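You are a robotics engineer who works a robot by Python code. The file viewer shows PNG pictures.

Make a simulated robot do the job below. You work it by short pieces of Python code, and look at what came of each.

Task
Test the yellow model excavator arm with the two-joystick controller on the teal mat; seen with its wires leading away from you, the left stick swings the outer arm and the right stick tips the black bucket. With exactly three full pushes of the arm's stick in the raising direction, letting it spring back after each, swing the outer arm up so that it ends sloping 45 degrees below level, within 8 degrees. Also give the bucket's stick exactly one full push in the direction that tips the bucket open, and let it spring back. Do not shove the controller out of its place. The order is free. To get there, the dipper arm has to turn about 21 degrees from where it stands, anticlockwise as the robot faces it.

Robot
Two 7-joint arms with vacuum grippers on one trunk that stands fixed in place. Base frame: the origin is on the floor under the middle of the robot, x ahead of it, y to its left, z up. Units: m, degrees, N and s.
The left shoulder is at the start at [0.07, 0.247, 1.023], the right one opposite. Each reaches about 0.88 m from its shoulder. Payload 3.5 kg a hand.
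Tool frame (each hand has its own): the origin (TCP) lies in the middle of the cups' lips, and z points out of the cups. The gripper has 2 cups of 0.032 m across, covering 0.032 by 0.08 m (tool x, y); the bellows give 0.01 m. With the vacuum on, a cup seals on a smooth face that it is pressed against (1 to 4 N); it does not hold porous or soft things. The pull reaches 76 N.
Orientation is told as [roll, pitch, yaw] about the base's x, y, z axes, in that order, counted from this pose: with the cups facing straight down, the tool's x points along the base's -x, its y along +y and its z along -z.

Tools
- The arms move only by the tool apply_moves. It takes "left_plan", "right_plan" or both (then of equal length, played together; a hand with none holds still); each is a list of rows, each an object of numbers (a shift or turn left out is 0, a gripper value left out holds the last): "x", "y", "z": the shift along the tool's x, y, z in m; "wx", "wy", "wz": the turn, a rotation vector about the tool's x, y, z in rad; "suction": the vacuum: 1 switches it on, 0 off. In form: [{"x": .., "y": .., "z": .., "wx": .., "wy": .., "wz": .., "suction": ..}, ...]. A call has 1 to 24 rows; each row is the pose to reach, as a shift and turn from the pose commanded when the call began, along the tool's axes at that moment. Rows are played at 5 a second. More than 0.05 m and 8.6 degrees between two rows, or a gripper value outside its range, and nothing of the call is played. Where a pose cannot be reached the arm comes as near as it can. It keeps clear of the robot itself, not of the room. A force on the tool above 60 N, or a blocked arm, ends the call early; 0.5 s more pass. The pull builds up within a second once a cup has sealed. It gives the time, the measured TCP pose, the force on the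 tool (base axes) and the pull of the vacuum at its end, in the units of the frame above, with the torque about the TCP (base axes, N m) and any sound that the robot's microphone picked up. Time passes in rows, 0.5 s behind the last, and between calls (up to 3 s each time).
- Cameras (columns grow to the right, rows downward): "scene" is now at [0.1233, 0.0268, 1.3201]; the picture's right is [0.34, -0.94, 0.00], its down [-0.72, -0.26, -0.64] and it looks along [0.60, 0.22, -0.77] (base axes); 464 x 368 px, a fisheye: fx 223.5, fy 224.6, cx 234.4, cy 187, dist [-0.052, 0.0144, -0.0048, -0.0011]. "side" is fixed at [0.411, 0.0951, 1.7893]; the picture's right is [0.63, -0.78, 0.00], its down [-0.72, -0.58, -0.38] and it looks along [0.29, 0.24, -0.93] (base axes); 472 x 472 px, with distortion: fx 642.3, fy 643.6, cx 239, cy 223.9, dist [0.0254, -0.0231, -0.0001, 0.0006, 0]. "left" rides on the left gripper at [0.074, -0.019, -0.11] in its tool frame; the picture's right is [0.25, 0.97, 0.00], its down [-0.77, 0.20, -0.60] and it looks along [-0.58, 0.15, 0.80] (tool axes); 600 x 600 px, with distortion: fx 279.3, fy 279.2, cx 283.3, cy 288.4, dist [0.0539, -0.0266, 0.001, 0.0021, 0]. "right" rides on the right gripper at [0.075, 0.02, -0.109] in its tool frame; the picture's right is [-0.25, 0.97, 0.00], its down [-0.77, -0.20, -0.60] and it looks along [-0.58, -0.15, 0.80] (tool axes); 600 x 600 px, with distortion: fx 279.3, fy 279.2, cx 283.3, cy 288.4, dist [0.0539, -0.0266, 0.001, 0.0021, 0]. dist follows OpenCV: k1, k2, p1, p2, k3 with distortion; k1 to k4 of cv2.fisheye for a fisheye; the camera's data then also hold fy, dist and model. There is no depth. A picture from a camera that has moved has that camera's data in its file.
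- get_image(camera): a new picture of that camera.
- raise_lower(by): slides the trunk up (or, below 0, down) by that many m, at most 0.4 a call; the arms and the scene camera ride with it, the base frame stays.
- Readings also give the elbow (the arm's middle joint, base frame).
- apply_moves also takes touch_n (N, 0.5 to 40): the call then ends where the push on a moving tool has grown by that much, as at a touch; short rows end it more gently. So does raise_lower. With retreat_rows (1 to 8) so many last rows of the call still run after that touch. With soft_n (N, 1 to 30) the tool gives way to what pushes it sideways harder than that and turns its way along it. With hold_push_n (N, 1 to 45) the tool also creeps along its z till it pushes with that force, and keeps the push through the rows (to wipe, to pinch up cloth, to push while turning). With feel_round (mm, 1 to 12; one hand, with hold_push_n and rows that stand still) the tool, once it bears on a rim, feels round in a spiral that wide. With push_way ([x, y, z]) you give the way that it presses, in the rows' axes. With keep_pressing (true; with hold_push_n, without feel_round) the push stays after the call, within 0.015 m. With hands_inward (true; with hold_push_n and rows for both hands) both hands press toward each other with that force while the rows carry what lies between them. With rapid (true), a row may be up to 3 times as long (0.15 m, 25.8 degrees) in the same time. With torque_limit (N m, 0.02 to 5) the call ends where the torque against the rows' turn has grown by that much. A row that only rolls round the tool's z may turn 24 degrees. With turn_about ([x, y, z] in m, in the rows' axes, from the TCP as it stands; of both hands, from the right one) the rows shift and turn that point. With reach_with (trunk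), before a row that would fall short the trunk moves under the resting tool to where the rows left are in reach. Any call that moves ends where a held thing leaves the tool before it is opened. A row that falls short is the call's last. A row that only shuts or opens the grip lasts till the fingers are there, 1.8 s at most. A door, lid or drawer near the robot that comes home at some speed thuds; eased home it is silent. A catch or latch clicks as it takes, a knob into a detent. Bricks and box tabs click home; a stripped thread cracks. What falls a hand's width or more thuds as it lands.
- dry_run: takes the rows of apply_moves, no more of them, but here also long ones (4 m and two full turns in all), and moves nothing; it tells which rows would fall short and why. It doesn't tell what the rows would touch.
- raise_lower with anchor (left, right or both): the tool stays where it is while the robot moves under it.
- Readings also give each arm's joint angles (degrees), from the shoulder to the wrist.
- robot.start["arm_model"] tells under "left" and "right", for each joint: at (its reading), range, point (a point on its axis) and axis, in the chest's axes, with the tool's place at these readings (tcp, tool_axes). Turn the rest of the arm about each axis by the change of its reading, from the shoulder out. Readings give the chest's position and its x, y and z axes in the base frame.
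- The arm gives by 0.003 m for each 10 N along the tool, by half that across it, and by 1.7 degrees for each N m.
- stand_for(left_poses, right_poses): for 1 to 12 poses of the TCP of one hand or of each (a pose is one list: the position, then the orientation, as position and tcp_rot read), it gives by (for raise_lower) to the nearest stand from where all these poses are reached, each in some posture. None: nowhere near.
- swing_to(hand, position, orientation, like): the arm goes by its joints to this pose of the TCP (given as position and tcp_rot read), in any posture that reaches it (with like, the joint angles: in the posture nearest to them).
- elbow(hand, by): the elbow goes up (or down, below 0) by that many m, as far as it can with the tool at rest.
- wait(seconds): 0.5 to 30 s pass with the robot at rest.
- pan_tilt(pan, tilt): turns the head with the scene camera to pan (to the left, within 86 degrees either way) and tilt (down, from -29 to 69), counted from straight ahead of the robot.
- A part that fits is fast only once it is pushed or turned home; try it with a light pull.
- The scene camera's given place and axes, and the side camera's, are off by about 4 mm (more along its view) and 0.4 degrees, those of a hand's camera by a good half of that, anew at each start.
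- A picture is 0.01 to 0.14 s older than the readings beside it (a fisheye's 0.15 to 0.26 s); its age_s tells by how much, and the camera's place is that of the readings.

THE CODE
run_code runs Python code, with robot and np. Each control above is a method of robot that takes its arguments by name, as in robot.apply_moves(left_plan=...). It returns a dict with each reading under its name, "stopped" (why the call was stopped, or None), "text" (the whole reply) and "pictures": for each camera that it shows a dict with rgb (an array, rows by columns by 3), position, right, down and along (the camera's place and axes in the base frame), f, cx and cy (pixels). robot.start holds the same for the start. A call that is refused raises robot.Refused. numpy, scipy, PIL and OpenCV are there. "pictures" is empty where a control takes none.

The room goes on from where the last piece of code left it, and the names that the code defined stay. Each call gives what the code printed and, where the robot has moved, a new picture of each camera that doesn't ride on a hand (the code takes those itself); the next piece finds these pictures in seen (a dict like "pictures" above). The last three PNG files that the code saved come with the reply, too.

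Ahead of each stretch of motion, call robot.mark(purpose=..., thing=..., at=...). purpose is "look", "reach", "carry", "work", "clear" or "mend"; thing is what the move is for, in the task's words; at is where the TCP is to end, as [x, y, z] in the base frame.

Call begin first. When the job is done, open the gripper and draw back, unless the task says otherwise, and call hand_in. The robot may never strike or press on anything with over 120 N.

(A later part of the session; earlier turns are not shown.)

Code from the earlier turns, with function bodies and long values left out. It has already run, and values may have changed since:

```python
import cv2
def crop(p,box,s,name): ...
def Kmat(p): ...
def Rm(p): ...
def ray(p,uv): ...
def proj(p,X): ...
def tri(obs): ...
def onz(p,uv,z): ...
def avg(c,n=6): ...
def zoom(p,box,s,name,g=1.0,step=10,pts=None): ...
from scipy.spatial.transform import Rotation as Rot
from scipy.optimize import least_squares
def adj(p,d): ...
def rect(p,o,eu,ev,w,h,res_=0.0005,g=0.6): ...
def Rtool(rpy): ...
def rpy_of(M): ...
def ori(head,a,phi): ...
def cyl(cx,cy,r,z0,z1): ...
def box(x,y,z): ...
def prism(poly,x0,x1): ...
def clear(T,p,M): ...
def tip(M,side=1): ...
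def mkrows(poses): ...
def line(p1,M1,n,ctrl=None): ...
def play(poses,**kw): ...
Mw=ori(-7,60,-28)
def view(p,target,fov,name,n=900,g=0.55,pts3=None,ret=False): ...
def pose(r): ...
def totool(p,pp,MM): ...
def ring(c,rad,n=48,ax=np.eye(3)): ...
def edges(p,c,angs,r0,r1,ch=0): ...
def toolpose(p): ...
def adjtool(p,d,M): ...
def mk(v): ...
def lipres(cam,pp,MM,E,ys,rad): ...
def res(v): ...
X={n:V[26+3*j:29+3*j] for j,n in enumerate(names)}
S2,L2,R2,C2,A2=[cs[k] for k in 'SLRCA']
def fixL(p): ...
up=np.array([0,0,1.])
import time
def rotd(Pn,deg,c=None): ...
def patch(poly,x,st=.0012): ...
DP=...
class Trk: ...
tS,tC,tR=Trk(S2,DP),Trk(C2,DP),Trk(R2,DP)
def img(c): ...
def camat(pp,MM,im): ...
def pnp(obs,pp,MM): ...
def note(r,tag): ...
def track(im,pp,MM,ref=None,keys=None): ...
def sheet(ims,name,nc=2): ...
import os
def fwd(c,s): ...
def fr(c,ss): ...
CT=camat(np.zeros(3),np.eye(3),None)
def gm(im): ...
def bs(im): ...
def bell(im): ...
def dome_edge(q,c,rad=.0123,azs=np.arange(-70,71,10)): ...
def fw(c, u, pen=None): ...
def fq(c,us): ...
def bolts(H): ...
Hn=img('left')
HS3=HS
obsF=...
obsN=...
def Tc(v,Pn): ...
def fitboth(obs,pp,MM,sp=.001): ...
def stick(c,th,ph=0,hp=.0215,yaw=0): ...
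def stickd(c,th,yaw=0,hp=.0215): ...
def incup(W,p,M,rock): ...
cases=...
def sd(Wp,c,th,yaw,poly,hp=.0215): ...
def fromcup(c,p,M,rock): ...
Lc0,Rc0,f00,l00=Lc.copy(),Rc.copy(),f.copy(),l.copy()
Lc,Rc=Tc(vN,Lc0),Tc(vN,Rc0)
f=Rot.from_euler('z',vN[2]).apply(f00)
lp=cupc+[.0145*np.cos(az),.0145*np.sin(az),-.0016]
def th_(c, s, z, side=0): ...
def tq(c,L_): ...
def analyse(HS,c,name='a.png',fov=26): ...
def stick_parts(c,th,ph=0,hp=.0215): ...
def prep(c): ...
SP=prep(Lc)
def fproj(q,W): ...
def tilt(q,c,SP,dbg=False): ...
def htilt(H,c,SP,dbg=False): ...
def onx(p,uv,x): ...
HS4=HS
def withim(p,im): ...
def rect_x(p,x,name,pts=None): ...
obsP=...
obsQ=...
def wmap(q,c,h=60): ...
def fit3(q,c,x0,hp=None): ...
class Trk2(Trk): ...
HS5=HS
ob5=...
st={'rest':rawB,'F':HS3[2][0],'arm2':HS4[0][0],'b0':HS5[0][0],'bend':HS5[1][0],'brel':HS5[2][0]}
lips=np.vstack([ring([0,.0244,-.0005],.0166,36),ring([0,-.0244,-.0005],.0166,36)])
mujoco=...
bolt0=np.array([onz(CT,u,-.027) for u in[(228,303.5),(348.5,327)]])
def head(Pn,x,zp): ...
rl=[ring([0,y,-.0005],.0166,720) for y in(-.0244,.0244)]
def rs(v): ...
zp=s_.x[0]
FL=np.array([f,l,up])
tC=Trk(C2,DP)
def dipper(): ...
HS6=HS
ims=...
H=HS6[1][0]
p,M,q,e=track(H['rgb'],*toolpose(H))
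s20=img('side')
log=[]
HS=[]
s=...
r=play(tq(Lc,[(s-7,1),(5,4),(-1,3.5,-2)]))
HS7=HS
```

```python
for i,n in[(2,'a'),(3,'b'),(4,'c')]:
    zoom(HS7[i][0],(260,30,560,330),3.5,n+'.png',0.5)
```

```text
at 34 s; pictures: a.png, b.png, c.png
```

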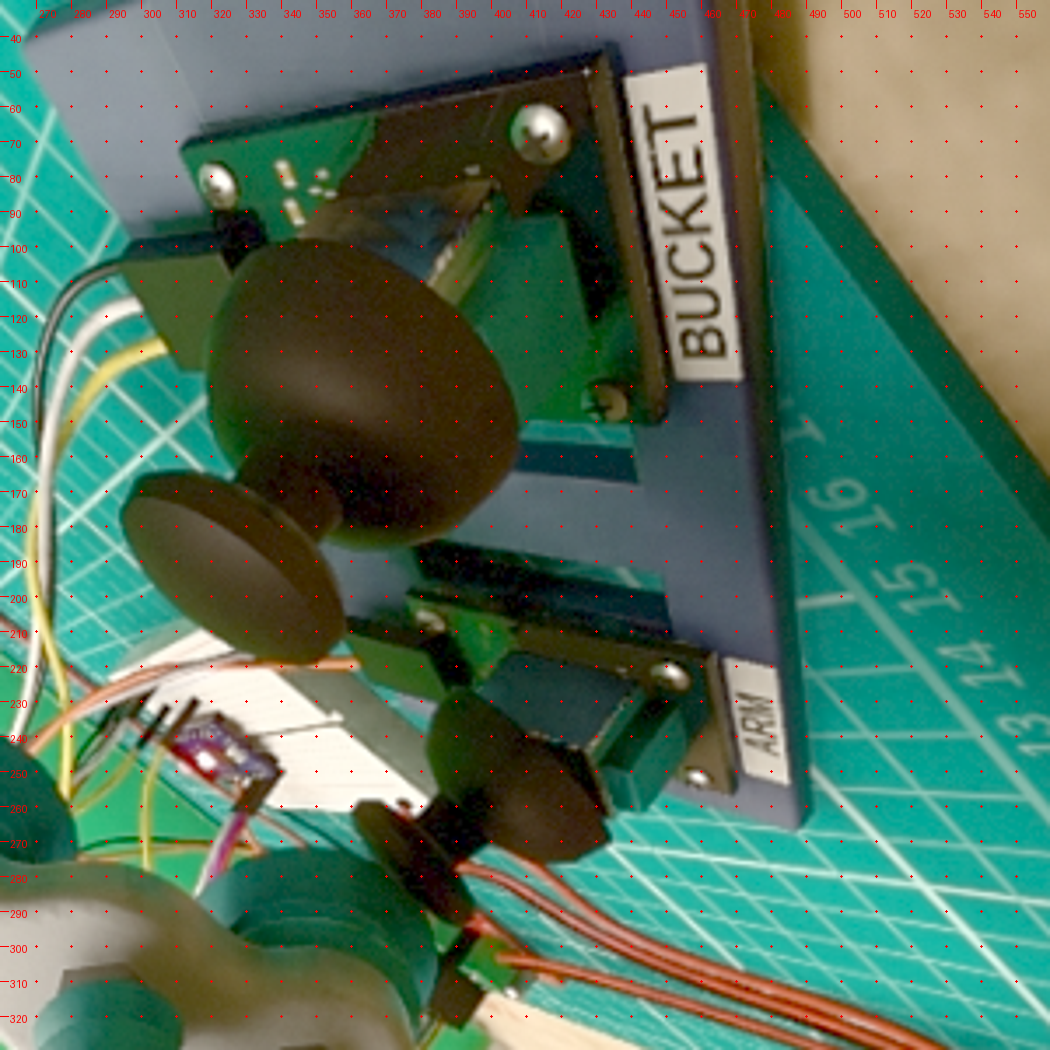

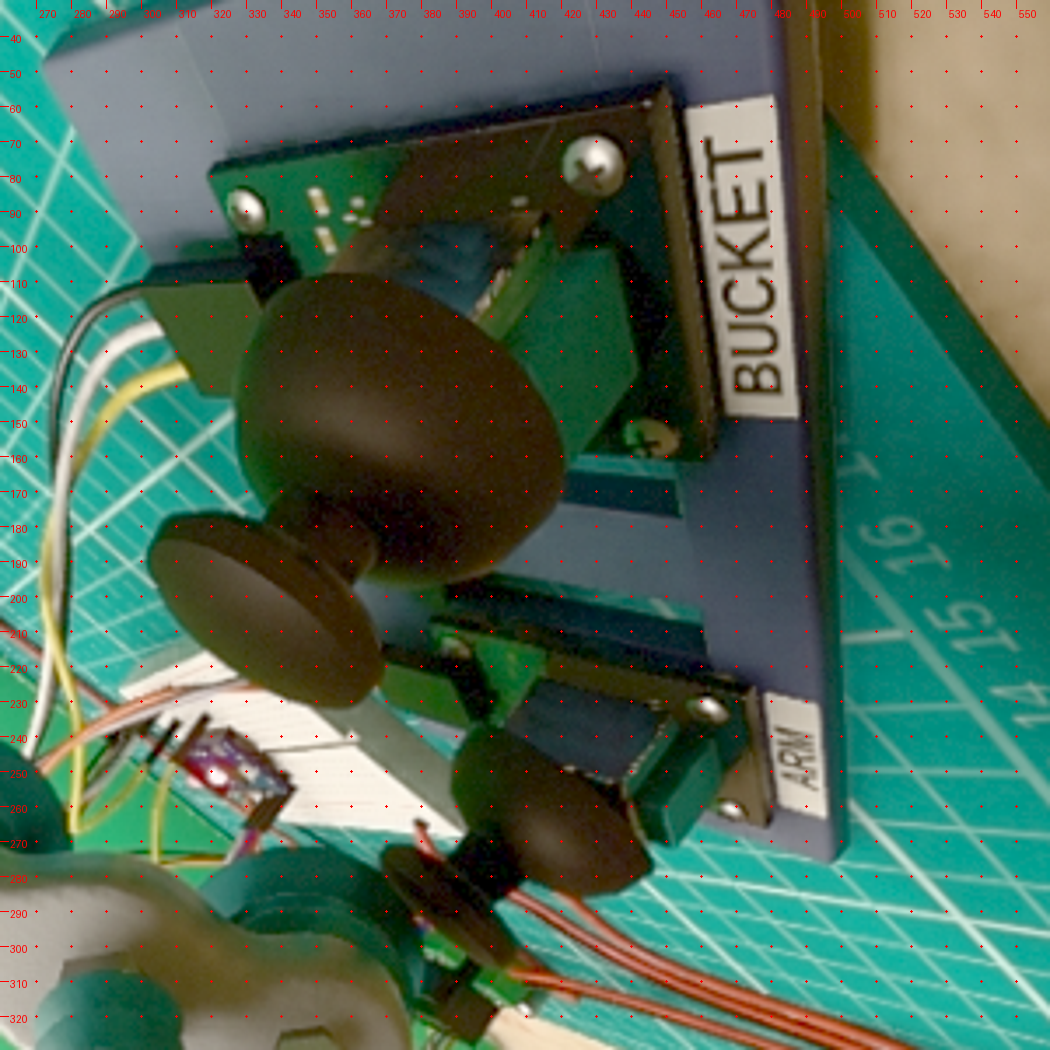

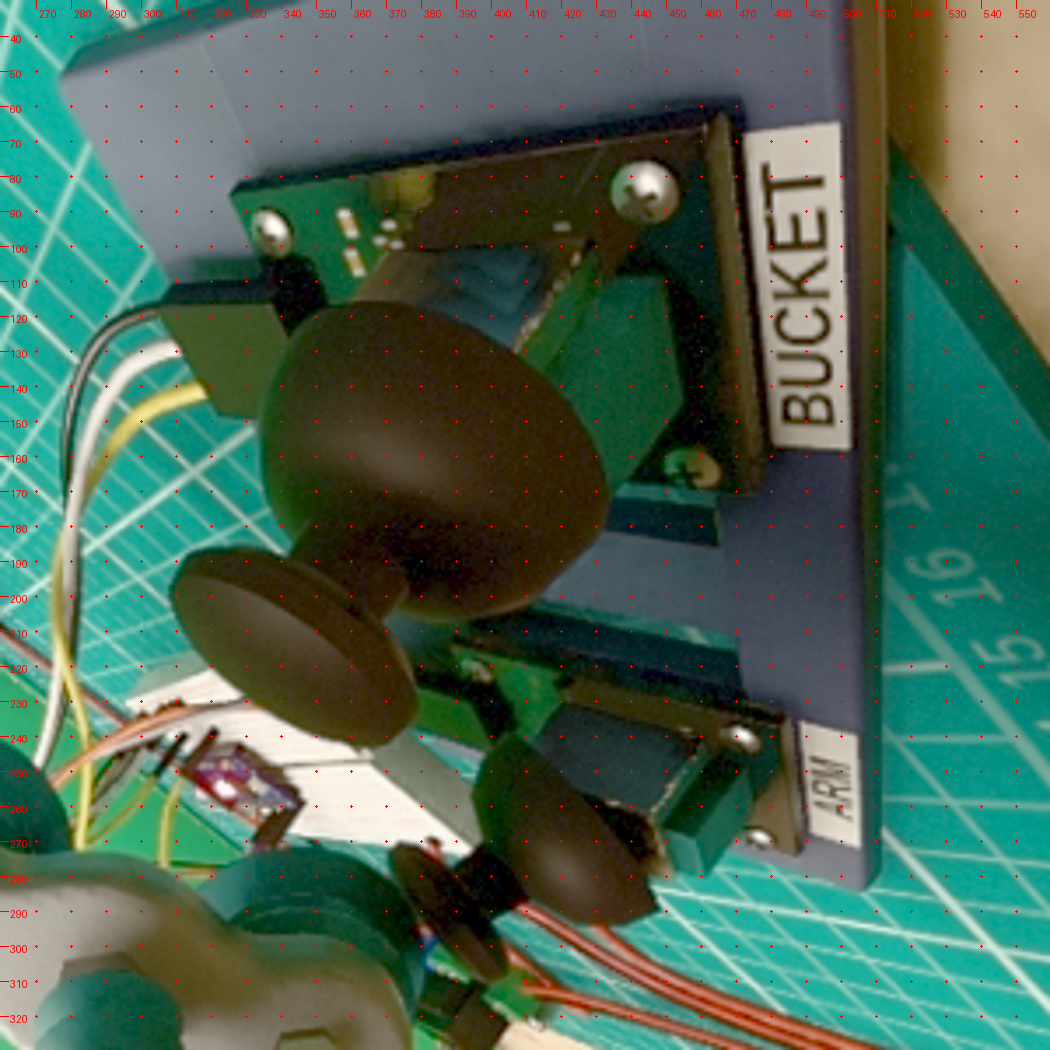

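```python
ob7={2:{'sRfr':(321.5,82.5),'sRnr':(414,68),'sRnl':(432.3,144.7),'sLfr':(382.5,207.3),'sLnr':(450.8,222.6),'sLnl':(458,251.6),'plate far right':(266,42),'plate near left':(486.8,266.5),'Rcap':(325.5,192.8)},
3:{'sRfr':(330,89.7),'sRnr':(429.3,77),'sRnl':(446,155),'sLfr':(390,215.3),'sLnr':(462,232),'sLnl':(468,261),'plate far right':(272,47.5),'plate near left':(497,276),'Rcap':(335,204.5)},
4:{'sRfr':(337.3,96),'sRnr':(444,84.5),'sRnl':(457.8,163.3),'sLnr':(471.2,240.7),'sLnl':(476.3,269.3),'plate far right':(276.5,51.5),'plate near left':(505.7,284),'Rcap':(343.3,215)}}
shots={'arm1':(HS4[0][0],obsP,'L',22),'Q':(HS4[1][0],obsQ,'L',0),'16.5':(HS7[2][0],ob7[2],'L',18),'20.5':(HS7[3][0],ob7[3],'L',13),'23.5':(HS7[4][0],ob7[4],'L',22),
'b0':(HS5[0][0],ob5[0],'R',0),'bend':(HS5[1][0],ob5[1],'R',15),'brel':(HS5[2][0],ob5[2],'R',0),'F':(HS3[2][0],obsF,'L',8),'N':(Hn,obsN,'L',0)}
ks=['sRfr','sRnr','sRnl','sLfr','sLnr','sLnl','plate far right','plate near left','plate near right','Rcap','Lcap']
tp={k:toolpose(v[0]) for k,v in shots.items()}
def rs(v):
    Y={k:X[k]+v[3*j:3*j+3] for j,k in enumerate(ks)};o=list(v[:33]/.0006)
    for i,(k,(H,ob,_,_)) in enumerate(shots.items()):
        w=v[33+6*i:39+6*i];q=camat(tp[k][0]+w[:3],Rot.from_rotvec(w[3:]).as_matrix()@tp[k][1],None)
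        o+=list((proj(q,[Y[n] for n in ob])-np.array(list(ob.values()))).ravel()/.4)+list((w[:3]-[.0004,-.0008,.0012])/.001)+list(w[3:]/.004)
    return np.array(o)
s_=least_squares(rs,np.zeros(33+6*len(shots)),x_scale=.001,loss='soft_l1');print(s_.fun.std())
Y={k:X[k]+s_.x[3*j:3*j+3] for j,k in enumerate(ks)};print({k:((Y[k]-X[k])*1e3).round(1).tolist() for k in ks})
QS={}
for i,k in enumerate(shots):
    w=s_.x[33+6*i:39+6*i];pp,MM=tp[k][0]+w[:3],Rot.from_rotvec(w[3:]).as_matrix()@tp[k][1];QS[k]=(camat(pp,MM,shots[k][0]['rgb']),pp,MM)
    print(k,(FL@(pp-th_(Lc if shots[k][2]=='L' else Rc,0,0))*1e3).round(1))
YL,YR=Y['Lcap'],Y['Rcap'];print(YL,YR,Lc,Rc)
def rectv(k,c,t=None,hp=.0215):
    q=QS[k][0];return view(q,c-[0,0,.009]+.003*f,2*np.degrees(np.arctan(.021/np.linalg.norm(c-q['position']))),None,n=500,g=.4,pts3=None if t is None else np.vstack(stick_parts(c,t,0,hp)))
sheet([rectv(k,YL,t)['im'] for k,t in[('Q',0),('arm1',23),('16.5',18),('23.5',23),('20.5',13),('F',8)]],'a.png')
sheet([rectv(k,YR,t)['im'] for k,t in[('23.5',0),('b0',0),('bend',15),('brel',0)]],'b.png')
```

```text
0.6257474074449679
{'sRfr': [0.1, -0.1, -0.1], 'sRnr': [0.3, 0.1, 0.1], 'sRnl': [0.5, 0.1, -0.0], 'sLfr': [0.1, 0.1, 0.0], 'sLnr': [-0.1, 0.2, 0.1], 'sLnl': [-0.3, -0.1, 0.4], 'plate far right': [0.5, -0.2, -0.4], 'plate near left': [-0.2, -0.2, -0.1], 'plate near right': [0.0, -0.0, 0.5], 'Rcap': [-1.3, -0.4, 0.0], 'Lcap': [-0.1, 0.2, -0.0]}
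arm1 [15.2 -0.2 -2.1]
Q [-6.9 -0.2  3.1]
16.5 [15.4  0.  -3.6]
20.5 [20.2 -0.8 -5.7]
23.5 [24.2 -1.2 -7.6]
b0 [ 4.6  0.9 -1.4]
bend [21.4 -0.3 -4.8]
brel [7.1 0.1 4. ]
F [  6.   -2.3 -11.5]
N [-17.5  -7.2  -6.4]
[0.82841911 0.25205847 0.79785146] [0.8002438  0.20150476 0.79818536] [0.82851022 0.25189799 0.79836309] [0.8015542  0.20190617 0.79846971]
at 34 s; pictures: a.png, b.png
```

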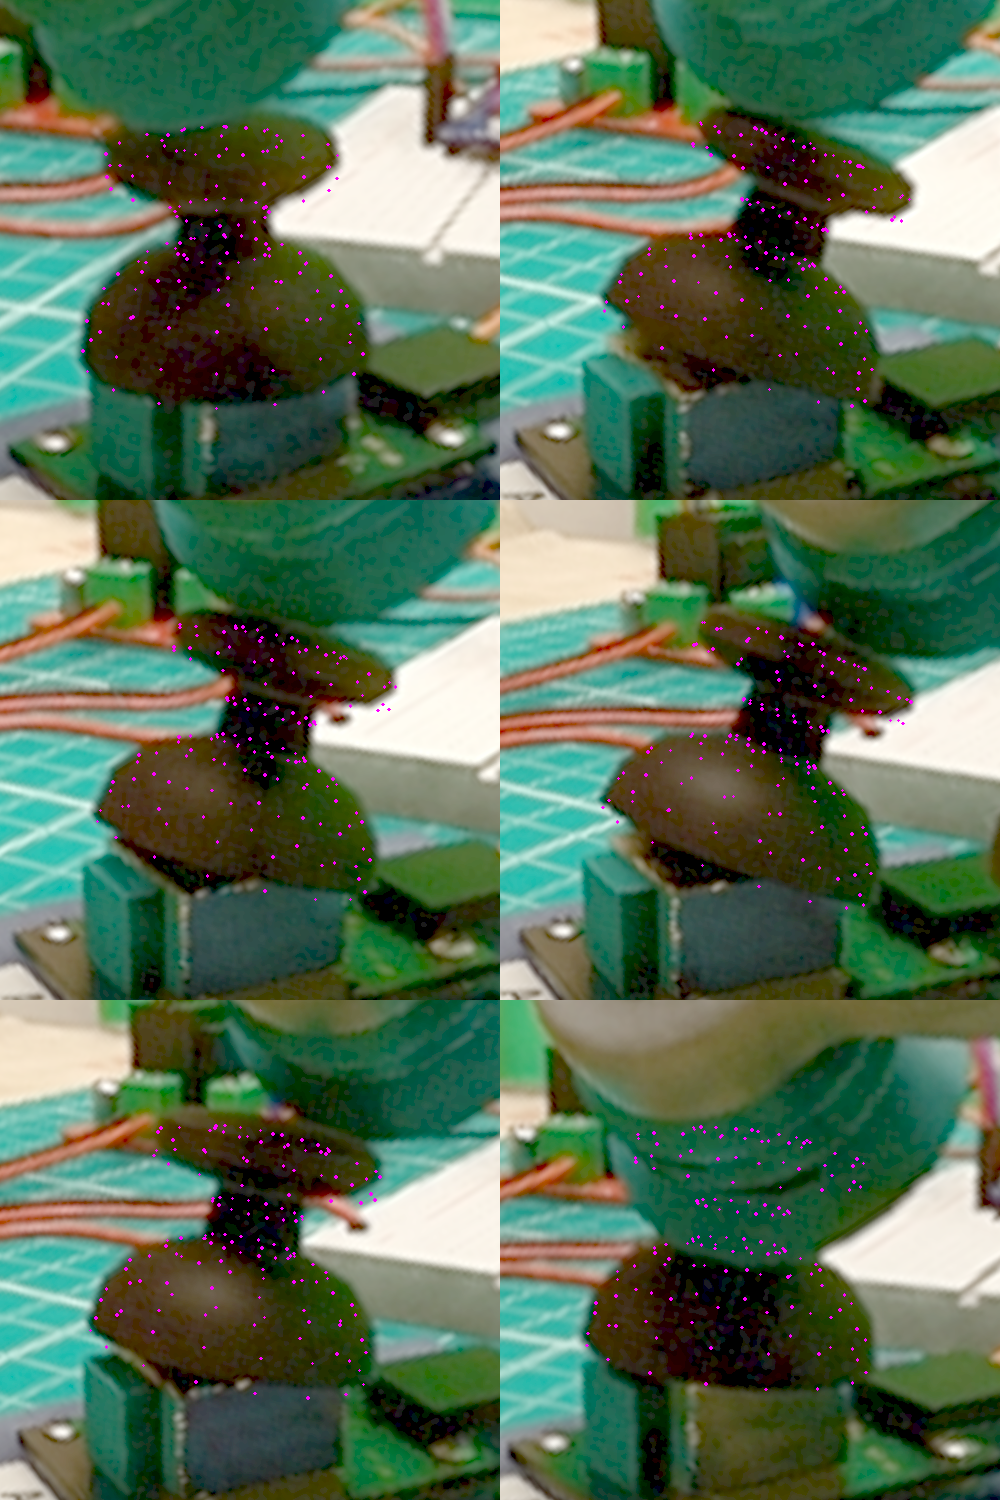

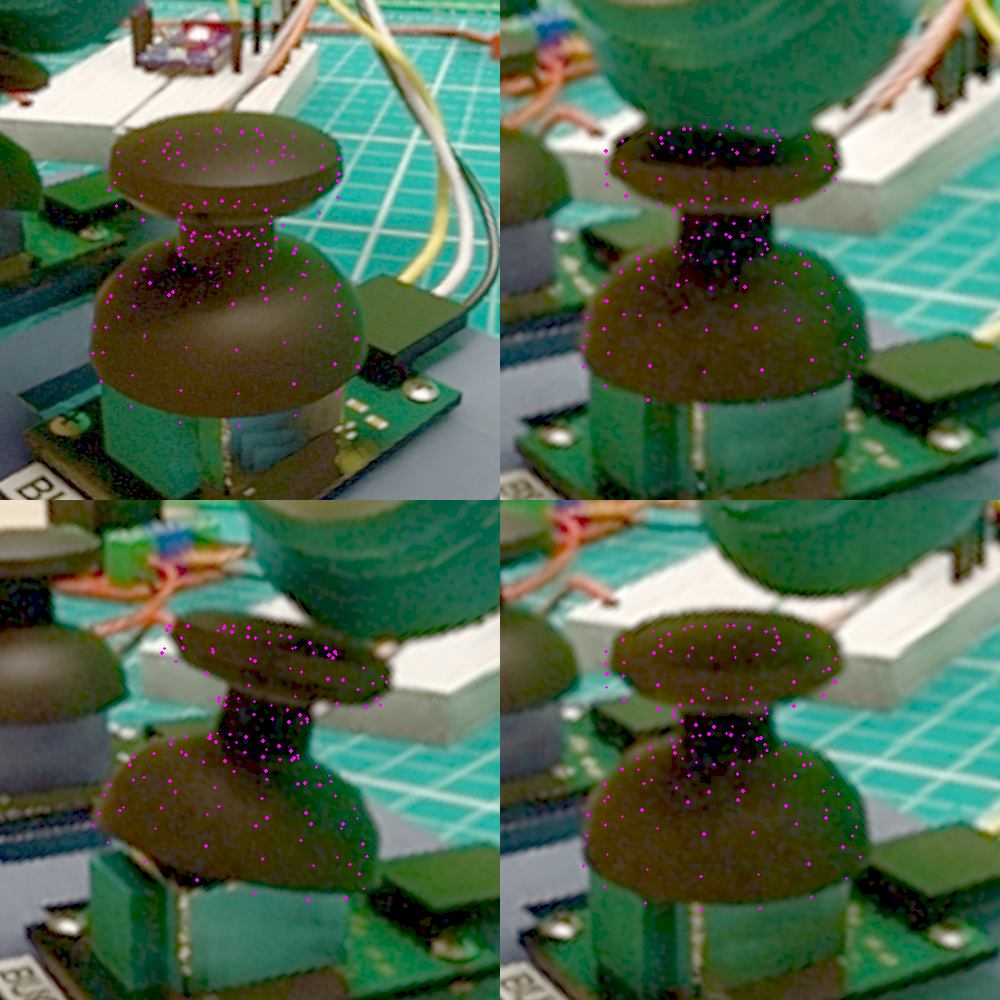

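```python
st.update({'r4':HS7[0][0],'r11':HS7[1][0],'16.5':HS7[2][0],'20.5':HS7[3][0],'23.5':HS7[4][0],'pull':HS6[0][0],'arm1':HS4[0][0],'Q':HS4[1][0]})
HD2={}
for k in['rest','Q','F','arm1','b0','bend','r4','r11','16.5','20.5','23.5','pull']:
    H=st[k];bo=np.array(bolts(H))
    e=edges(H,(243,266),range(70,176,7),20,46,ch=1)
    def rs(x):
        o=list(((proj(CT,head(bolt0,x,zp))-proj(CT,bolt0))-bo).ravel()/.3)
        uv=proj(CT,head(rl[0],x,zp)).astype(np.float32)
        return np.array(o+[cv2.pointPolygonTest(uv,(float(a),float(b)),True)/1. for a,b in e])
    s_=least_squares(lambda y:rs((y-10)*[.1,.1,.001]),[11,10.3,11],diff_step=1e-3,loss='soft_l1');x=(s_.x-10)*[.1,.1,.001];HD2[k]=x
    print(k,len(e),'alpha %.1f beta %.1f slide %.2f  swing %.1f'%(np.degrees(x[0]),np.degrees(x[1]),x[2]*1e3,np.degrees(np.hypot(x[0],x[1]))),s_.fun.std().round(2))
print(os.cpu_count())
```

```text
rest 14 alpha 0.1 beta -0.3 slide -0.05  swing 0.3 2.4
Q 16 alpha -1.0 beta -0.3 slide -0.14  swing 1.0 3.56
F 16 alpha 8.7 beta 0.6 slide 1.16  swing 8.7 2.85
arm1 16 alpha 12.9 beta 3.9 slide 3.15  swing 13.4 1.66
b0 16 alpha 8.2 beta 2.6 slide 0.82  swing 8.6 2.14
bend 16 alpha 11.4 beta 7.1 slide 1.03  swing 13.4 1.56
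r4 16 alpha 7.8 beta 0.6 slide 1.36  swing 7.9 3.13
r11 16 alpha 12.9 beta 3.5 slide 2.12  swing 13.4 2.07
16.5 16 alpha 13.2 beta 7.7 slide 2.52  swing 15.3 1.57
20.5 16 alpha 12.8 beta 12.5 slide 0.90  swing 17.9 0.93
23.5 16 alpha 13.1 beta 12.5 slide 0.91  swing 18.1 0.94
pull 16 alpha -0.2 beta 2.8 slide 0.89  swing 2.8 2.62
2
at 34 s; pictures: none, as the robot has not moved
```

```python
Mf=FL@Mw;qw=Rot.from_matrix(Mf).as_quat();qw=[qw[3],*qw[:3]]
def build(pm,shape):
    kth,ks_,mu,h,rc,rr=pm;n,off,capt=shape
    rs_=.002
    P_=[(rr*np.cos(a),.0244+rr*np.sin(a),-rs_-zp) for a in np.radians(off+np.arange(n+1)*360/n)]
    if n<20: g=''.join('<geom type="sphere" size="%g" pos="%g %g %g" mass="0"/>'%(rs_,*p) for p in P_[:-1] if p[0]>-.004)
    else: g=''.join('<geom type="sphere" size="%g" pos="%g %g %g" mass="0"/>'%(rs_,*p) for p in P_[:-1] if p[0]>.003 and p[1]>.018)
    cap='<geom type="cylinder" size="%g .002" pos="0 0 %g" mass=".003"/>'%(rc,.0215+h-.002) if capt=='c' else '<geom type="ellipsoid" size="%g %g .003" pos="0 0 %g" mass=".003"/>'%(rc,rc,.0215+h-.003)
    return mujoco.MjModel.from_xml_string(f'''<mujoco><compiler angle="radian"/><option timestep=".002" gravity="0 0 0" cone="elliptic" impratio="10" integrator="implicitfast" noslip_iterations="2"/>
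<default><geom friction="{mu}" solref=".005 1" solimp=".95 .99 .001"/><joint solreflimit=".005 1"/></default><worldbody>
<body><inertial pos="0 0 0" mass=".3" diaginertia="1e-3 1e-3 1e-3"/>
<joint type="slide" axis="1 0 0" stiffness="6000" damping="100"/><joint type="slide" axis="0 1 0" stiffness="6000" damping="100"/><joint type="slide" axis="0 0 1" stiffness="6000" damping="100"/>
<body quat="{' '.join(map(str,qw))}"><body pos="0 0 {zp}"><inertial pos="0 0 0" mass=".03" diaginertia="2e-5 2e-5 2e-5"/>
<joint type="slide" axis="0 0 -1" stiffness="600" damping="6" range="0 .01"/><joint axis="-1 0 0" stiffness="{kth}" damping=".002" range="-.222 .222"/><joint axis="0 -1 0" stiffness="{kth}" damping=".002" range="-.218 .218"/>{g}</body></body></body>
<body pos="0 0 -.0215"><joint axis="0 1 0" stiffness="{ks_}" damping=".0005" armature="1e-5" range="-.4 .4"/>{cap}</body></worldbody></mujoco>''')
off0=np.array([0,0,.002])-Mf@lp
SEQ={'A':[((-7,0,2.5),0,None),((-3,0,-.3),.2,None),((2.1,-.4,-1.8),.2,(10.5,3,1.5,0)),((15.2,-.2,-2.1),.6,(12.9,4.3,3.2,23))],
'R':[((-3.5,0,2.5),0,None),((0,.3,-.1),.2,None),((4.2,.6,-1.3),.2,(7.8,1.5,1.2,0)),((10.8,.4,-2.7),.4,(12.9,3.5,2.1,8)),((15.4,0,-3.6),.2,(13.2,7.7,2.5,18)),((20.2,-.8,-5.7),.2,(12.8,12.5,.9,13)),((24.2,-1.2,-7.6),.2,(13.1,12.5,.9,23))],
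'B':[((-3.3,1,2.5),0,None),((.7,1,-.1),.2,None),((5.2,1.3,-1.4),.2,(8.2,2.6,.85,0)),((11.6,.4,-2.7),.4,(12.9,4,2,9.5)),((17,.3,-3.8),.2,None),((22,.1,-4.8),.2,(11.4,7.3,1.05,15))],
'P':[((-1,-2,2.5),0,None),((-1,-2,-1.3),.2,None),((-6,-2.7,-1.3),.4,(-.2,2.8,.9,-12))]}
def sim(m,seq):
    d=mujoco.MjData(m);p0=np.array(seq[0][0])/1e3+off0;d.qpos[:3]=p0;o=[];tr=[]
    for w,T,ob in seq[1:]:
        p1=np.array(w)/1e3+off0;n=int(T/.01)
        for i in range(1,n+1):
            m.qpos_spring[:3]=p0+(p1-p0)*i/n;mujoco.mj_step(m,d,5);tr.append(d.qpos[6])
        p0=p1
        if ob is not None:
            for i in range(12): mujoco.mj_step(m,d,5);tr.append(d.qpos[6])
            o.append((np.array([d.qpos[4]*57.3,d.qpos[5]*57.3,d.qpos[3]*1e3,d.qpos[6]*57.3]),np.array(ob)))
    return o,np.degrees(tr)
lo=np.array([.02,.01,.4,.0005,.008,.0125]);hi=np.array([.15,.09,1.6,.004,.0105,.0155])
def cost(u,shape,full=False):
    m=build(lo+(hi-lo)*u,shape);c=0;R_={}
    for k,s in SEQ.items():
        o,tr=sim(m,s);R_[k]=(o,tr)
        for a,b in o: c+=np.log1p((((a-b)/[1.2,1.8,.5,2])**2)/3).sum()*3
    return (c,R_) if full else c
rng=np.random.default_rng(0);t=time.time();RES={}
for shape in[(8,0,'c'),(8,0,'e'),(40,0,'c'),(40,0,'e'),(6,0,'c'),(6,30,'c'),(4,45,'c')]:
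    U=rng.random((40,6));c=[cost(u,shape) for u in U];RES[shape]=(U,np.array(c));print(shape,np.sort(c)[:3].round(),round(time.time()-t))
    if time.time()-t>70:break
```

```text
(8, 0, 'c') [59. 59. 60.] 1
(8, 0, 'e') [ 93. 109. 109.] 2
(40, 0, 'c') [71. 72. 72.] 3
(40, 0, 'e') [ 94.  94. 111.] 4
(6, 0, 'c') [ 95. 100. 102.] 5
(6, 30, 'c') [68. 72. 79.] 6
(4, 45, 'c') [56. 58. 58.] 6
at 34 s; pictures: none, as the robot has not moved
```

```python
SEQ0={k:list(v) for k,v in SEQ.items()};nw=sum(len(v) for v in SEQ0.values())
def cost2(u,w,shape):
    j=0
    for k,v in SEQ0.items():
        SEQ[k]=[(tuple(np.array(a)+w[j+i]*[.5,.5,.3]),T,ob) for i,(a,T,ob) in enumerate(v)];j+=len(v)
    return cost(u,shape,True)
for shape in[(8,0,'c'),(4,45,'c'),(40,0,'c'),(6,30,'c')]:
    t=time.time();u=RES[shape][0][RES[shape][1].argmin()];w=np.zeros((nw,3));c,R_=cost2(u,w,shape);ch=[]
    while time.time()-t<24:
        u2,w2=u.copy(),w.copy()
        if rng.random()<.55: u2=np.clip(u+rng.normal(0,.06,6)*(rng.random(6)<.5),0,1)
        else:
            mk_=rng.random(nw)<.3;w2[mk_]=.7*w[mk_]+.714*rng.normal(size=(mk_.sum(),3))
        c2,R2_=cost2(u2,w2,shape)
        if np.log(rng.random())<(c-c2)*.67:u,w,c,R_=u2,w2,c2,R2_
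        ch.append((c,R_['B'][1].max(),R_['R'][1][150:].min()))
    ch=np.array(ch[len(ch)//3:]);print(shape,len(ch),'cost',ch[:,0].mean().round(),'peak',np.percentile(ch[:,1],[5,25,50,75,95]).round(1),'dip in push 2',np.percentile(ch[:,2],[5,50]).round(1),(lo+(hi-lo)*u).round(4))
    print({k:[a.round(1).tolist() for a,b in v[0]] for k,v in R_.items()})
```

```text
(8, 0, 'c') 614 cost 43.0 peak [13.3 14.6 17.9 22.3 23. ] dip in push 2 [14.  16.9] [0.0472 0.0607 1.1884 0.0018 0.0085 0.0151]
{'A': [[12.7, 2.5, 0.9, 0.8], [13.0, 0.9, 3.0, 23.1]], 'R': [[8.5, 1.3, 0.6, -0.6], [12.8, 3.3, 1.7, 7.9], [12.9, 6.0, 2.3, 22.8], [12.8, 8.5, 1.6, 22.3], [12.8, 9.5, 1.3, 21.7]], 'B': [[9.8, 1.9, 1.0, 0.6], [12.8, 3.5, 1.7, 11.7], [12.8, 4.7, 1.0, 14.9]], 'P': [[-1.1, 7.4, 1.5, -9.5]]}
(4, 45, 'c') 646 cost 41.0 peak [14.1 15.1 15.7 16.5 18. ] dip in push 2 [13.7 16.6] [0.0524 0.065  0.5592 0.0022 0.0086 0.015 ]
{'A': [[10.8, 3.4, 0.2, 6.6], [13.0, 3.1, 3.5, 23.1]], 'R': [[9.8, -0.7, 0.5, -2.0], [12.8, 3.2, 2.2, 8.5], [12.9, 5.7, 2.6, 15.7], [12.8, 11.8, 1.5, 17.6], [12.8, 12.6, 2.0, 23.0]], 'B': [[10.2, 2.9, 0.4, 1.6], [12.8, 5.0, 1.3, 7.9], [12.8, 6.0, 1.1, 14.4]], 'P': [[3.1, 7.0, 0.6, -11.3]]}
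(40, 0, 'c') 572 cost 48.0 peak [19.  21.3 22.9 23.  23. ] dip in push 2 [15.7 17.8] [0.0315 0.0571 0.8251 0.0037 0.0087 0.0125]
{'A': [[12.8, 2.5, 1.9, -1.2], [12.9, -0.4, 3.4, 23.0]], 'R': [[10.7, 1.5, 0.5, -0.8], [12.8, 2.9, 2.6, 9.3], [12.8, 7.5, 2.1, 19.2], [12.8, 9.2, 1.2, 19.4], [12.8, 12.5, 1.1, 20.7]], 'B': [[12.8, 2.2, 1.0, -1.3], [12.8, 4.8, 2.5, 12.7], [12.8, 4.8, 0.8, 14.6]], 'P': [[1.9, 4.6, 1.1, -13.0]]}
(6, 30, 'c') 658 cost 54.0 peak [13.4 14.6 15.9 16.9 21.8] dip in push 2 [13.6 15.6] [0.0572 0.0826 0.5016 0.0031 0.0105 0.0127]
{'A': [[12.5, 4.2, 0.6, 1.3], [12.5, 1.8, 0.6, 5.8]], 'R': [[9.4, -0.3, 0.8, -1.4], [12.8, 3.4, 1.8, 10.0], [12.8, 6.1, 2.5, 15.3], [12.8, 8.7, 1.3, 14.2], [12.8, 12.5, 1.6, 21.1]], 'B': [[12.2, 3.8, 0.7, 1.2], [12.8, 3.5, 1.5, 9.7], [12.8, 5.6, 1.1, 12.7]], 'P': [[1.3, 10.4, 1.0, -9.9]]}
at 34 s; pictures: none, as the robot has not moved
```

```python
def build(pm,shape):
    kth,ks_,mu,h,rc,rr,rs_,hh,kz,pre,imp,dj=pm;n,off,capt=shape
    P_=[(rr*np.cos(a),.0244+rr*np.sin(a),-rs_-zp) for a in np.radians(off+np.arange(n)*360/n)]
    g=''.join('<geom type="sphere" size="%g" pos="%g %g %g" mass="0"/>'%(rs_,*p) for p in P_ if p[0]>-.004 and (n<20 or p[1]>.018))
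    cap='<geom type="cylinder" size="%g %g" pos="0 0 %g" mass=".003"/>'%(rc,hh,.0215+h-hh) if capt=='c' else '<geom type="ellipsoid" size="%g %g %g" pos="0 0 %g" mass=".003"/>'%(rc,rc,hh,.0215+h-hh)
    cap+='<geom type="capsule" size=".004" fromto="0 0 .005 0 0 .016" mass=".001"/>'
    return mujoco.MjModel.from_xml_string(f'''<mujoco><compiler angle="radian"/><option timestep=".002" gravity="0 0 0" cone="elliptic" impratio="{10**imp}" integrator="implicitfast"/>
<default><geom friction="{mu}" solref=".005 1" solimp=".95 .99 .001"/><joint solreflimit=".005 1"/></default><worldbody>
<body><inertial pos="0 0 0" mass=".3" diaginertia="1e-3 1e-3 1e-3"/>
<joint type="slide" axis="1 0 0" stiffness="8000" damping="120"/><joint type="slide" axis="0 1 0" stiffness="8000" damping="120"/><joint type="slide" axis="0 0 1" stiffness="8000" damping="120"/>
<body quat="{' '.join(map(str,qw))}"><body pos="0 0 {zp}"><inertial pos="0 0 0" mass=".03" diaginertia="2e-5 2e-5 2e-5"/>
<joint type="slide" axis="0 0 -1" stiffness="{kz}" springref="{pre}" damping="5" range="-.002 .01"/><joint axis="-1 0 0" stiffness="{kth}" damping="{10**dj}" range="-.224 .224"/><joint axis="0 -1 0" stiffness="{kth}" damping="{10**dj}" range="-.218 .218"/>{g}</body></body></body>
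<body pos="0 0 -.0215"><joint axis="0 1 0" stiffness="{ks_}" damping=".0005" armature="1e-5" range="-.4 .4"/>{cap}</body></worldbody></mujoco>''')
lo=np.array([.015,.01,.4,.0005,.008,.0125,.001,.0015,200,-.0003,0,-3.5]);hi=np.array([.15,.10,1.8,.004,.0105,.0165,.003,.004,1000,.0003,2,-2.3])
def Fb(x): return FL@(np.array(x)-[.15,-.3,-.4])
def rel(p):  # tool place in the frame of the controller before it slid
    return tuple(np.array([f00,l00,up])@(p-Lc0)*1e3-off0*1e3)
cp={c[0]:rel(c[1]) for c in cases};print({k:np.round(v,1) for k,v in cp.items()})
sub=lambda a,b:tuple(np.array(a)-b)
SEQ0={'A':[((-7,0,2.5),0,None),((-3,0,-.3),.2,None),((2.1,-.4,-1.8),.2,(10.5,2,1.5,0,*Fb((.6,-.3,.4))),.25),((15.2,-.2,-2.1),.6,(12.9,4.3,3.2,23,*Fb((-1.2,1,1.3))),.5)],
'R':[((-3.5,0,2.5),0,None),((0,.3,-.1),.2,None),((4.2,.6,-1.3),.2,(7.8,1,1.3,0,*Fb((-.1,.6,1.2))),.25),((10.8,.4,-2.7),.4,(12.9,3.5,2.1,8,*Fb((-.9,.7,1.3))),.3),((15.4,0,-3.6),.2,(13.2,7.7,2.5,18,*Fb((-.6,.1,2.8))),.6),((15.6,0,-3.6),.8,None),((20.2,-.8,-5.7),.2,(12.8,12.5,.9,13,*Fb((1.5,.4,1.6))),.6),((24.2,-1.2,-7.6),.2,(13.1,12.5,.9,23,*Fb((.5,.2,3.9))),.2)],
'B':[((-3.3,1,2.5),0,None),((.7,1,-.1),.2,None),((5.2,1.3,-1.4),.2,(8.2,2.6,.85,0,*Fb((-.7,-.5,1.2))),.25),((11.6,.4,-2.7),.4,(12.9,4,2,9.3,*Fb((.3,.6,1.8))),1.2),((17,.3,-3.8),.2,None),((22,.1,-4.8),.2,(11.4,7.3,1.05,15,*Fb((.2,.1,.8))),.05)],
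'P':[((-1,-2,2.5),0,None),((-1,-2,-1.3),.2,None),((-6,-2.7,-1.3),.4,(-.2,2.8,.9,-12.5,*Fb((.2,0,1))),.3)]}
def sim(m,seq):
    d=mujoco.MjData(m);p0=np.array(seq[0][0])/1e3+off0;d.qpos[:3]=p0;o=[];tr=[];qp=d.qpos;sp=m.qpos_spring
    for w,T,ob,*hold in seq[1:]:
        p1=np.array(w)/1e3+off0;n=int(round(T/.01));dp=(p1-p0)/n
        for i in range(1,n+1):
            sp[:3]=p0+dp*i;mujoco.mj_step(m,d,5);tr.append(qp[6])
        p0=p1
        if ob is not None:
            for i in range(int(hold[0]/.05)): mujoco.mj_step(m,d,25);tr+=[qp[6]]*5
            o.append((np.array([qp[4]*57.3,qp[5]*57.3,qp[3]*1e3,qp[6]*57.3,*((qp[:3]-p1)*8000)]),np.array(ob)))
    return o,np.degrees(tr)
nw=sum(len(v) for v in SEQ0.values());sg=np.array([1,1.5,.4,1.3,.6,.6,.6])
def cost3(x,shape):
    u=np.clip(x[:12],0,1);w=x[12:].reshape(-1,3)*5;m=build(lo+(hi-lo)*u,shape);c=0;R_={};j=0
    for k,v in SEQ0.items():
        o,tr=sim(m,[(tuple(np.array(a[0])+w[j+i]*[.5,.5,.3]),)+a[1:] for i,a in enumerate(v)]);j+=len(v);R_[k]=(o,tr)
        for a,b in o: c+=(np.log1p((((a-b)/sg)**2)/6)*3.5).sum()
    return c+.5*(w**2).sum()+100*((x[:12]-u)**2).sum(),R_
def es(shape,T,st_=None):
    n=12+3*nw;m,s=st_ if st_ else (np.r_[rng.uniform(.35,.65,12),np.zeros(3*nw)],np.r_[np.full(12,.22),np.full(3*nw,.05)]);t=time.time();best=(1e9,)
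    while time.time()-t<T:
        Xs=m+s*rng.normal(size=(40,n));cs_=[cost3(x,shape) for x in Xs];i=np.argsort([c[0] for c in cs_])[:10];wt=np.log(10.5)-np.log(np.arange(1,11));wt/=wt.sum()
        s=np.sqrt(.8*s*s+.2*wt@(Xs[i]-m)**2);m=wt@Xs[i]
        if cs_[i[0]][0]<best[0]:best=(cs_[i[0]][0],Xs[i[0]],cs_[i[0]][1])
    return (m,s),best,[round(cs_[j][1]['B'][1].max(),1).item() for j in i]
ES={}
for shape in[(8,0,'c'),(4,45,'c'),(40,0,'c'),(12,0,'c'),(8,22.5,'c'),(8,0,'e')]:
    ES[shape],b,pk=es(shape,28);print(shape,round(b[0],1),pk,(lo+(hi-lo)*np.clip(b[1][:12],0,1)).round(4).tolist())
    print('   ',{k:[a[:4].round(1).tolist() for a,_ in v[0]] for k,v in b[2].items()})
```

```text
{'H2 none': array([-8. , -6.9, -3.6]), '3.9 none': array([-9.1, -7.5, -7.4]), '6.7': array([-6.3, -7.1, -7.7]), '8.8': array([-4.2, -7.5, -7.8]), 'u4.5': array([-1.8, -4.9, -9. ]), 'u7': array([ 1.3, -5.1, -9. ]), 'F': array([ 11.6,  -3.3, -11.4])}
(8, 0, 'c') 56.3 [23.0, 23.1, 21.9, 23.0, 23.1, 23.1, 15.8, 23.0, 21.7, 23.0] [0.0846, 0.0503, 1.0675, 0.0008, 0.0088, 0.0165, 0.0018, 0.0034, 1000.0, 0.0003, 0.374, -3.1673]
    {'A': [[11.1, 3.2, 1.0, 1.3], [13.1, 0.7, 3.0, 23.0]], 'R': [[9.4, -0.2, 1.0, -0.5], [13.0, 3.0, 2.2, 8.8], [13.0, 7.6, 2.5, 19.7], [12.9, 9.9, 1.3, 21.8], [12.9, 11.3, 1.4, 23.0]], 'B': [[10.3, 1.4, 0.9, 1.1], [12.9, 5.1, 1.5, 10.3], [12.9, 5.9, 0.8, 17.3]], 'P': [[2.3, 5.3, 1.2, -13.2]]}
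(4, 45, 'c') 51.6 [23.0, 23.0, 23.0, 22.9, 23.0, 22.9, 22.7, 23.1, 23.0, 23.0] [0.0995, 0.0789, 1.2838, 0.0005, 0.0091, 0.0164, 0.0024, 0.0026, 848.0102, 0.0003, 1.4048, -3.316]
    {'A': [[10.5, 1.5, 0.9, 0.4], [13.1, 2.9, 2.8, 23.0]], 'R': [[9.0, 0.8, 0.8, -0.9], [13.0, 4.0, 2.0, 8.3], [13.1, 6.7, 2.9, 19.6], [13.0, 10.0, 2.0, 22.3], [12.9, 10.8, 1.8, 22.9]], 'B': [[9.6, 2.1, 0.8, 1.0], [13.0, 6.2, 2.0, 11.4], [12.9, 6.1, 1.0, 13.4]], 'P': [[1.2, 5.0, 0.9, -13.2]]}
(40, 0, 'c') 71.9 [23.0, 22.9, 23.0, 23.0, 23.0, 23.0, 23.0, 23.0, 23.0, 23.0] [0.1001, 0.0562, 1.2897, 0.0012, 0.009, 0.015, 0.0024, 0.002, 926.2876, 0.0003, 0.0764, -3.3825]
    {'A': [[12.9, 2.4, 1.2, -0.2], [12.9, -0.1, 1.9, 20.6]], 'R': [[10.2, 0.8, 1.1, -0.9], [12.9, 3.0, 2.3, 9.2], [12.9, 6.3, 2.2, 19.8], [12.9, 9.3, 1.6, 22.8], [12.9, 10.0, 1.6, 23.0]], 'B': [[10.8, 0.8, 1.1, 0.2], [12.9, 4.6, 1.7, 8.9], [11.9, 3.4, 0.9, 17.9]], 'P': [[3.6, 5.2, 0.9, -13.0]]}
(12, 0, 'c') 71.9 [23.1, 23.0, 23.0, 23.1, 23.1, 23.0, 22.9, 23.2, 23.2, 23.1] [0.0899, 0.069, 1.4812, 0.0012, 0.0088, 0.0158, 0.0015, 0.0028, 818.1951, 0.0002, 0.0668, -3.4694]
    {'A': [[12.9, 2.0, 1.5, -0.4], [13.0, 1.2, 2.2, 19.6]], 'R': [[12.1, 2.2, 1.0, -1.2], [13.0, 4.7, 2.7, 8.5], [12.9, 6.9, 2.3, 17.2], [12.9, 9.3, 1.4, 18.6], [12.9, 9.2, 2.2, 23.0]], 'B': [[12.1, 1.4, 1.0, -0.4], [12.9, 6.2, 1.9, 8.5], [12.9, 4.7, 1.1, 16.9]], 'P': [[2.6, 5.9, 0.9, -12.6]]}
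(8, 22.5, 'c') 82.5 [16.1, 15.3, 17.8, 18.5, 17.8, 19.5, 21.9, 22.8, 20.0, 18.1] [0.1089, 0.0791, 0.8575, 0.0013, 0.0085, 0.0151, 0.0016, 0.0023, 654.778, -0.0002, 0.3265, -2.513]
    {'A': [[12.0, 2.9, 1.0, -0.1], [12.7, 1.4, 1.0, 10.2]], 'R': [[10.5, 1.3, 1.1, -1.6], [12.9, 3.8, 2.0, 9.5], [12.9, 4.2, 2.5, 17.5], [12.9, 6.1, 1.6, 19.4], [12.9, 6.0, 1.5, 22.9]], 'B': [[10.7, 1.3, 1.1, 0.0], [12.9, 3.6, 1.6, 9.3], [12.3, 3.3, 0.9, 15.6]], 'P': [[2.1, 4.9, 1.0, -12.5]]}
(8, 0, 'e') 57.5 [23.1, 23.1, 23.1, 23.1, 23.2, 22.6, 23.0, 23.1, 23.1, 23.1] [0.0914, 0.0501, 0.6438, 0.0008, 0.0105, 0.0164, 0.0027, 0.0021, 873.8458, 0.0, 0.0229, -2.7977]
    {'A': [[11.6, -0.1, 1.0, -0.6], [12.9, 0.7, 1.5, 19.7]], 'R': [[9.2, 0.7, 1.1, 0.6], [13.0, 1.9, 1.9, 8.3], [13.0, 7.6, 1.9, 19.8], [12.9, 12.1, 1.2, 21.2], [12.9, 12.4, 1.3, 23.0]], 'B': [[8.5, 0.7, 1.0, 1.9], [12.9, 3.5, 1.3, 8.8], [12.9, 6.2, 0.7, 17.2]], 'P': [[1.5, 4.7, 0.9, -12.5]]}
at 34 s; pictures: none, as the robot has not moved
```

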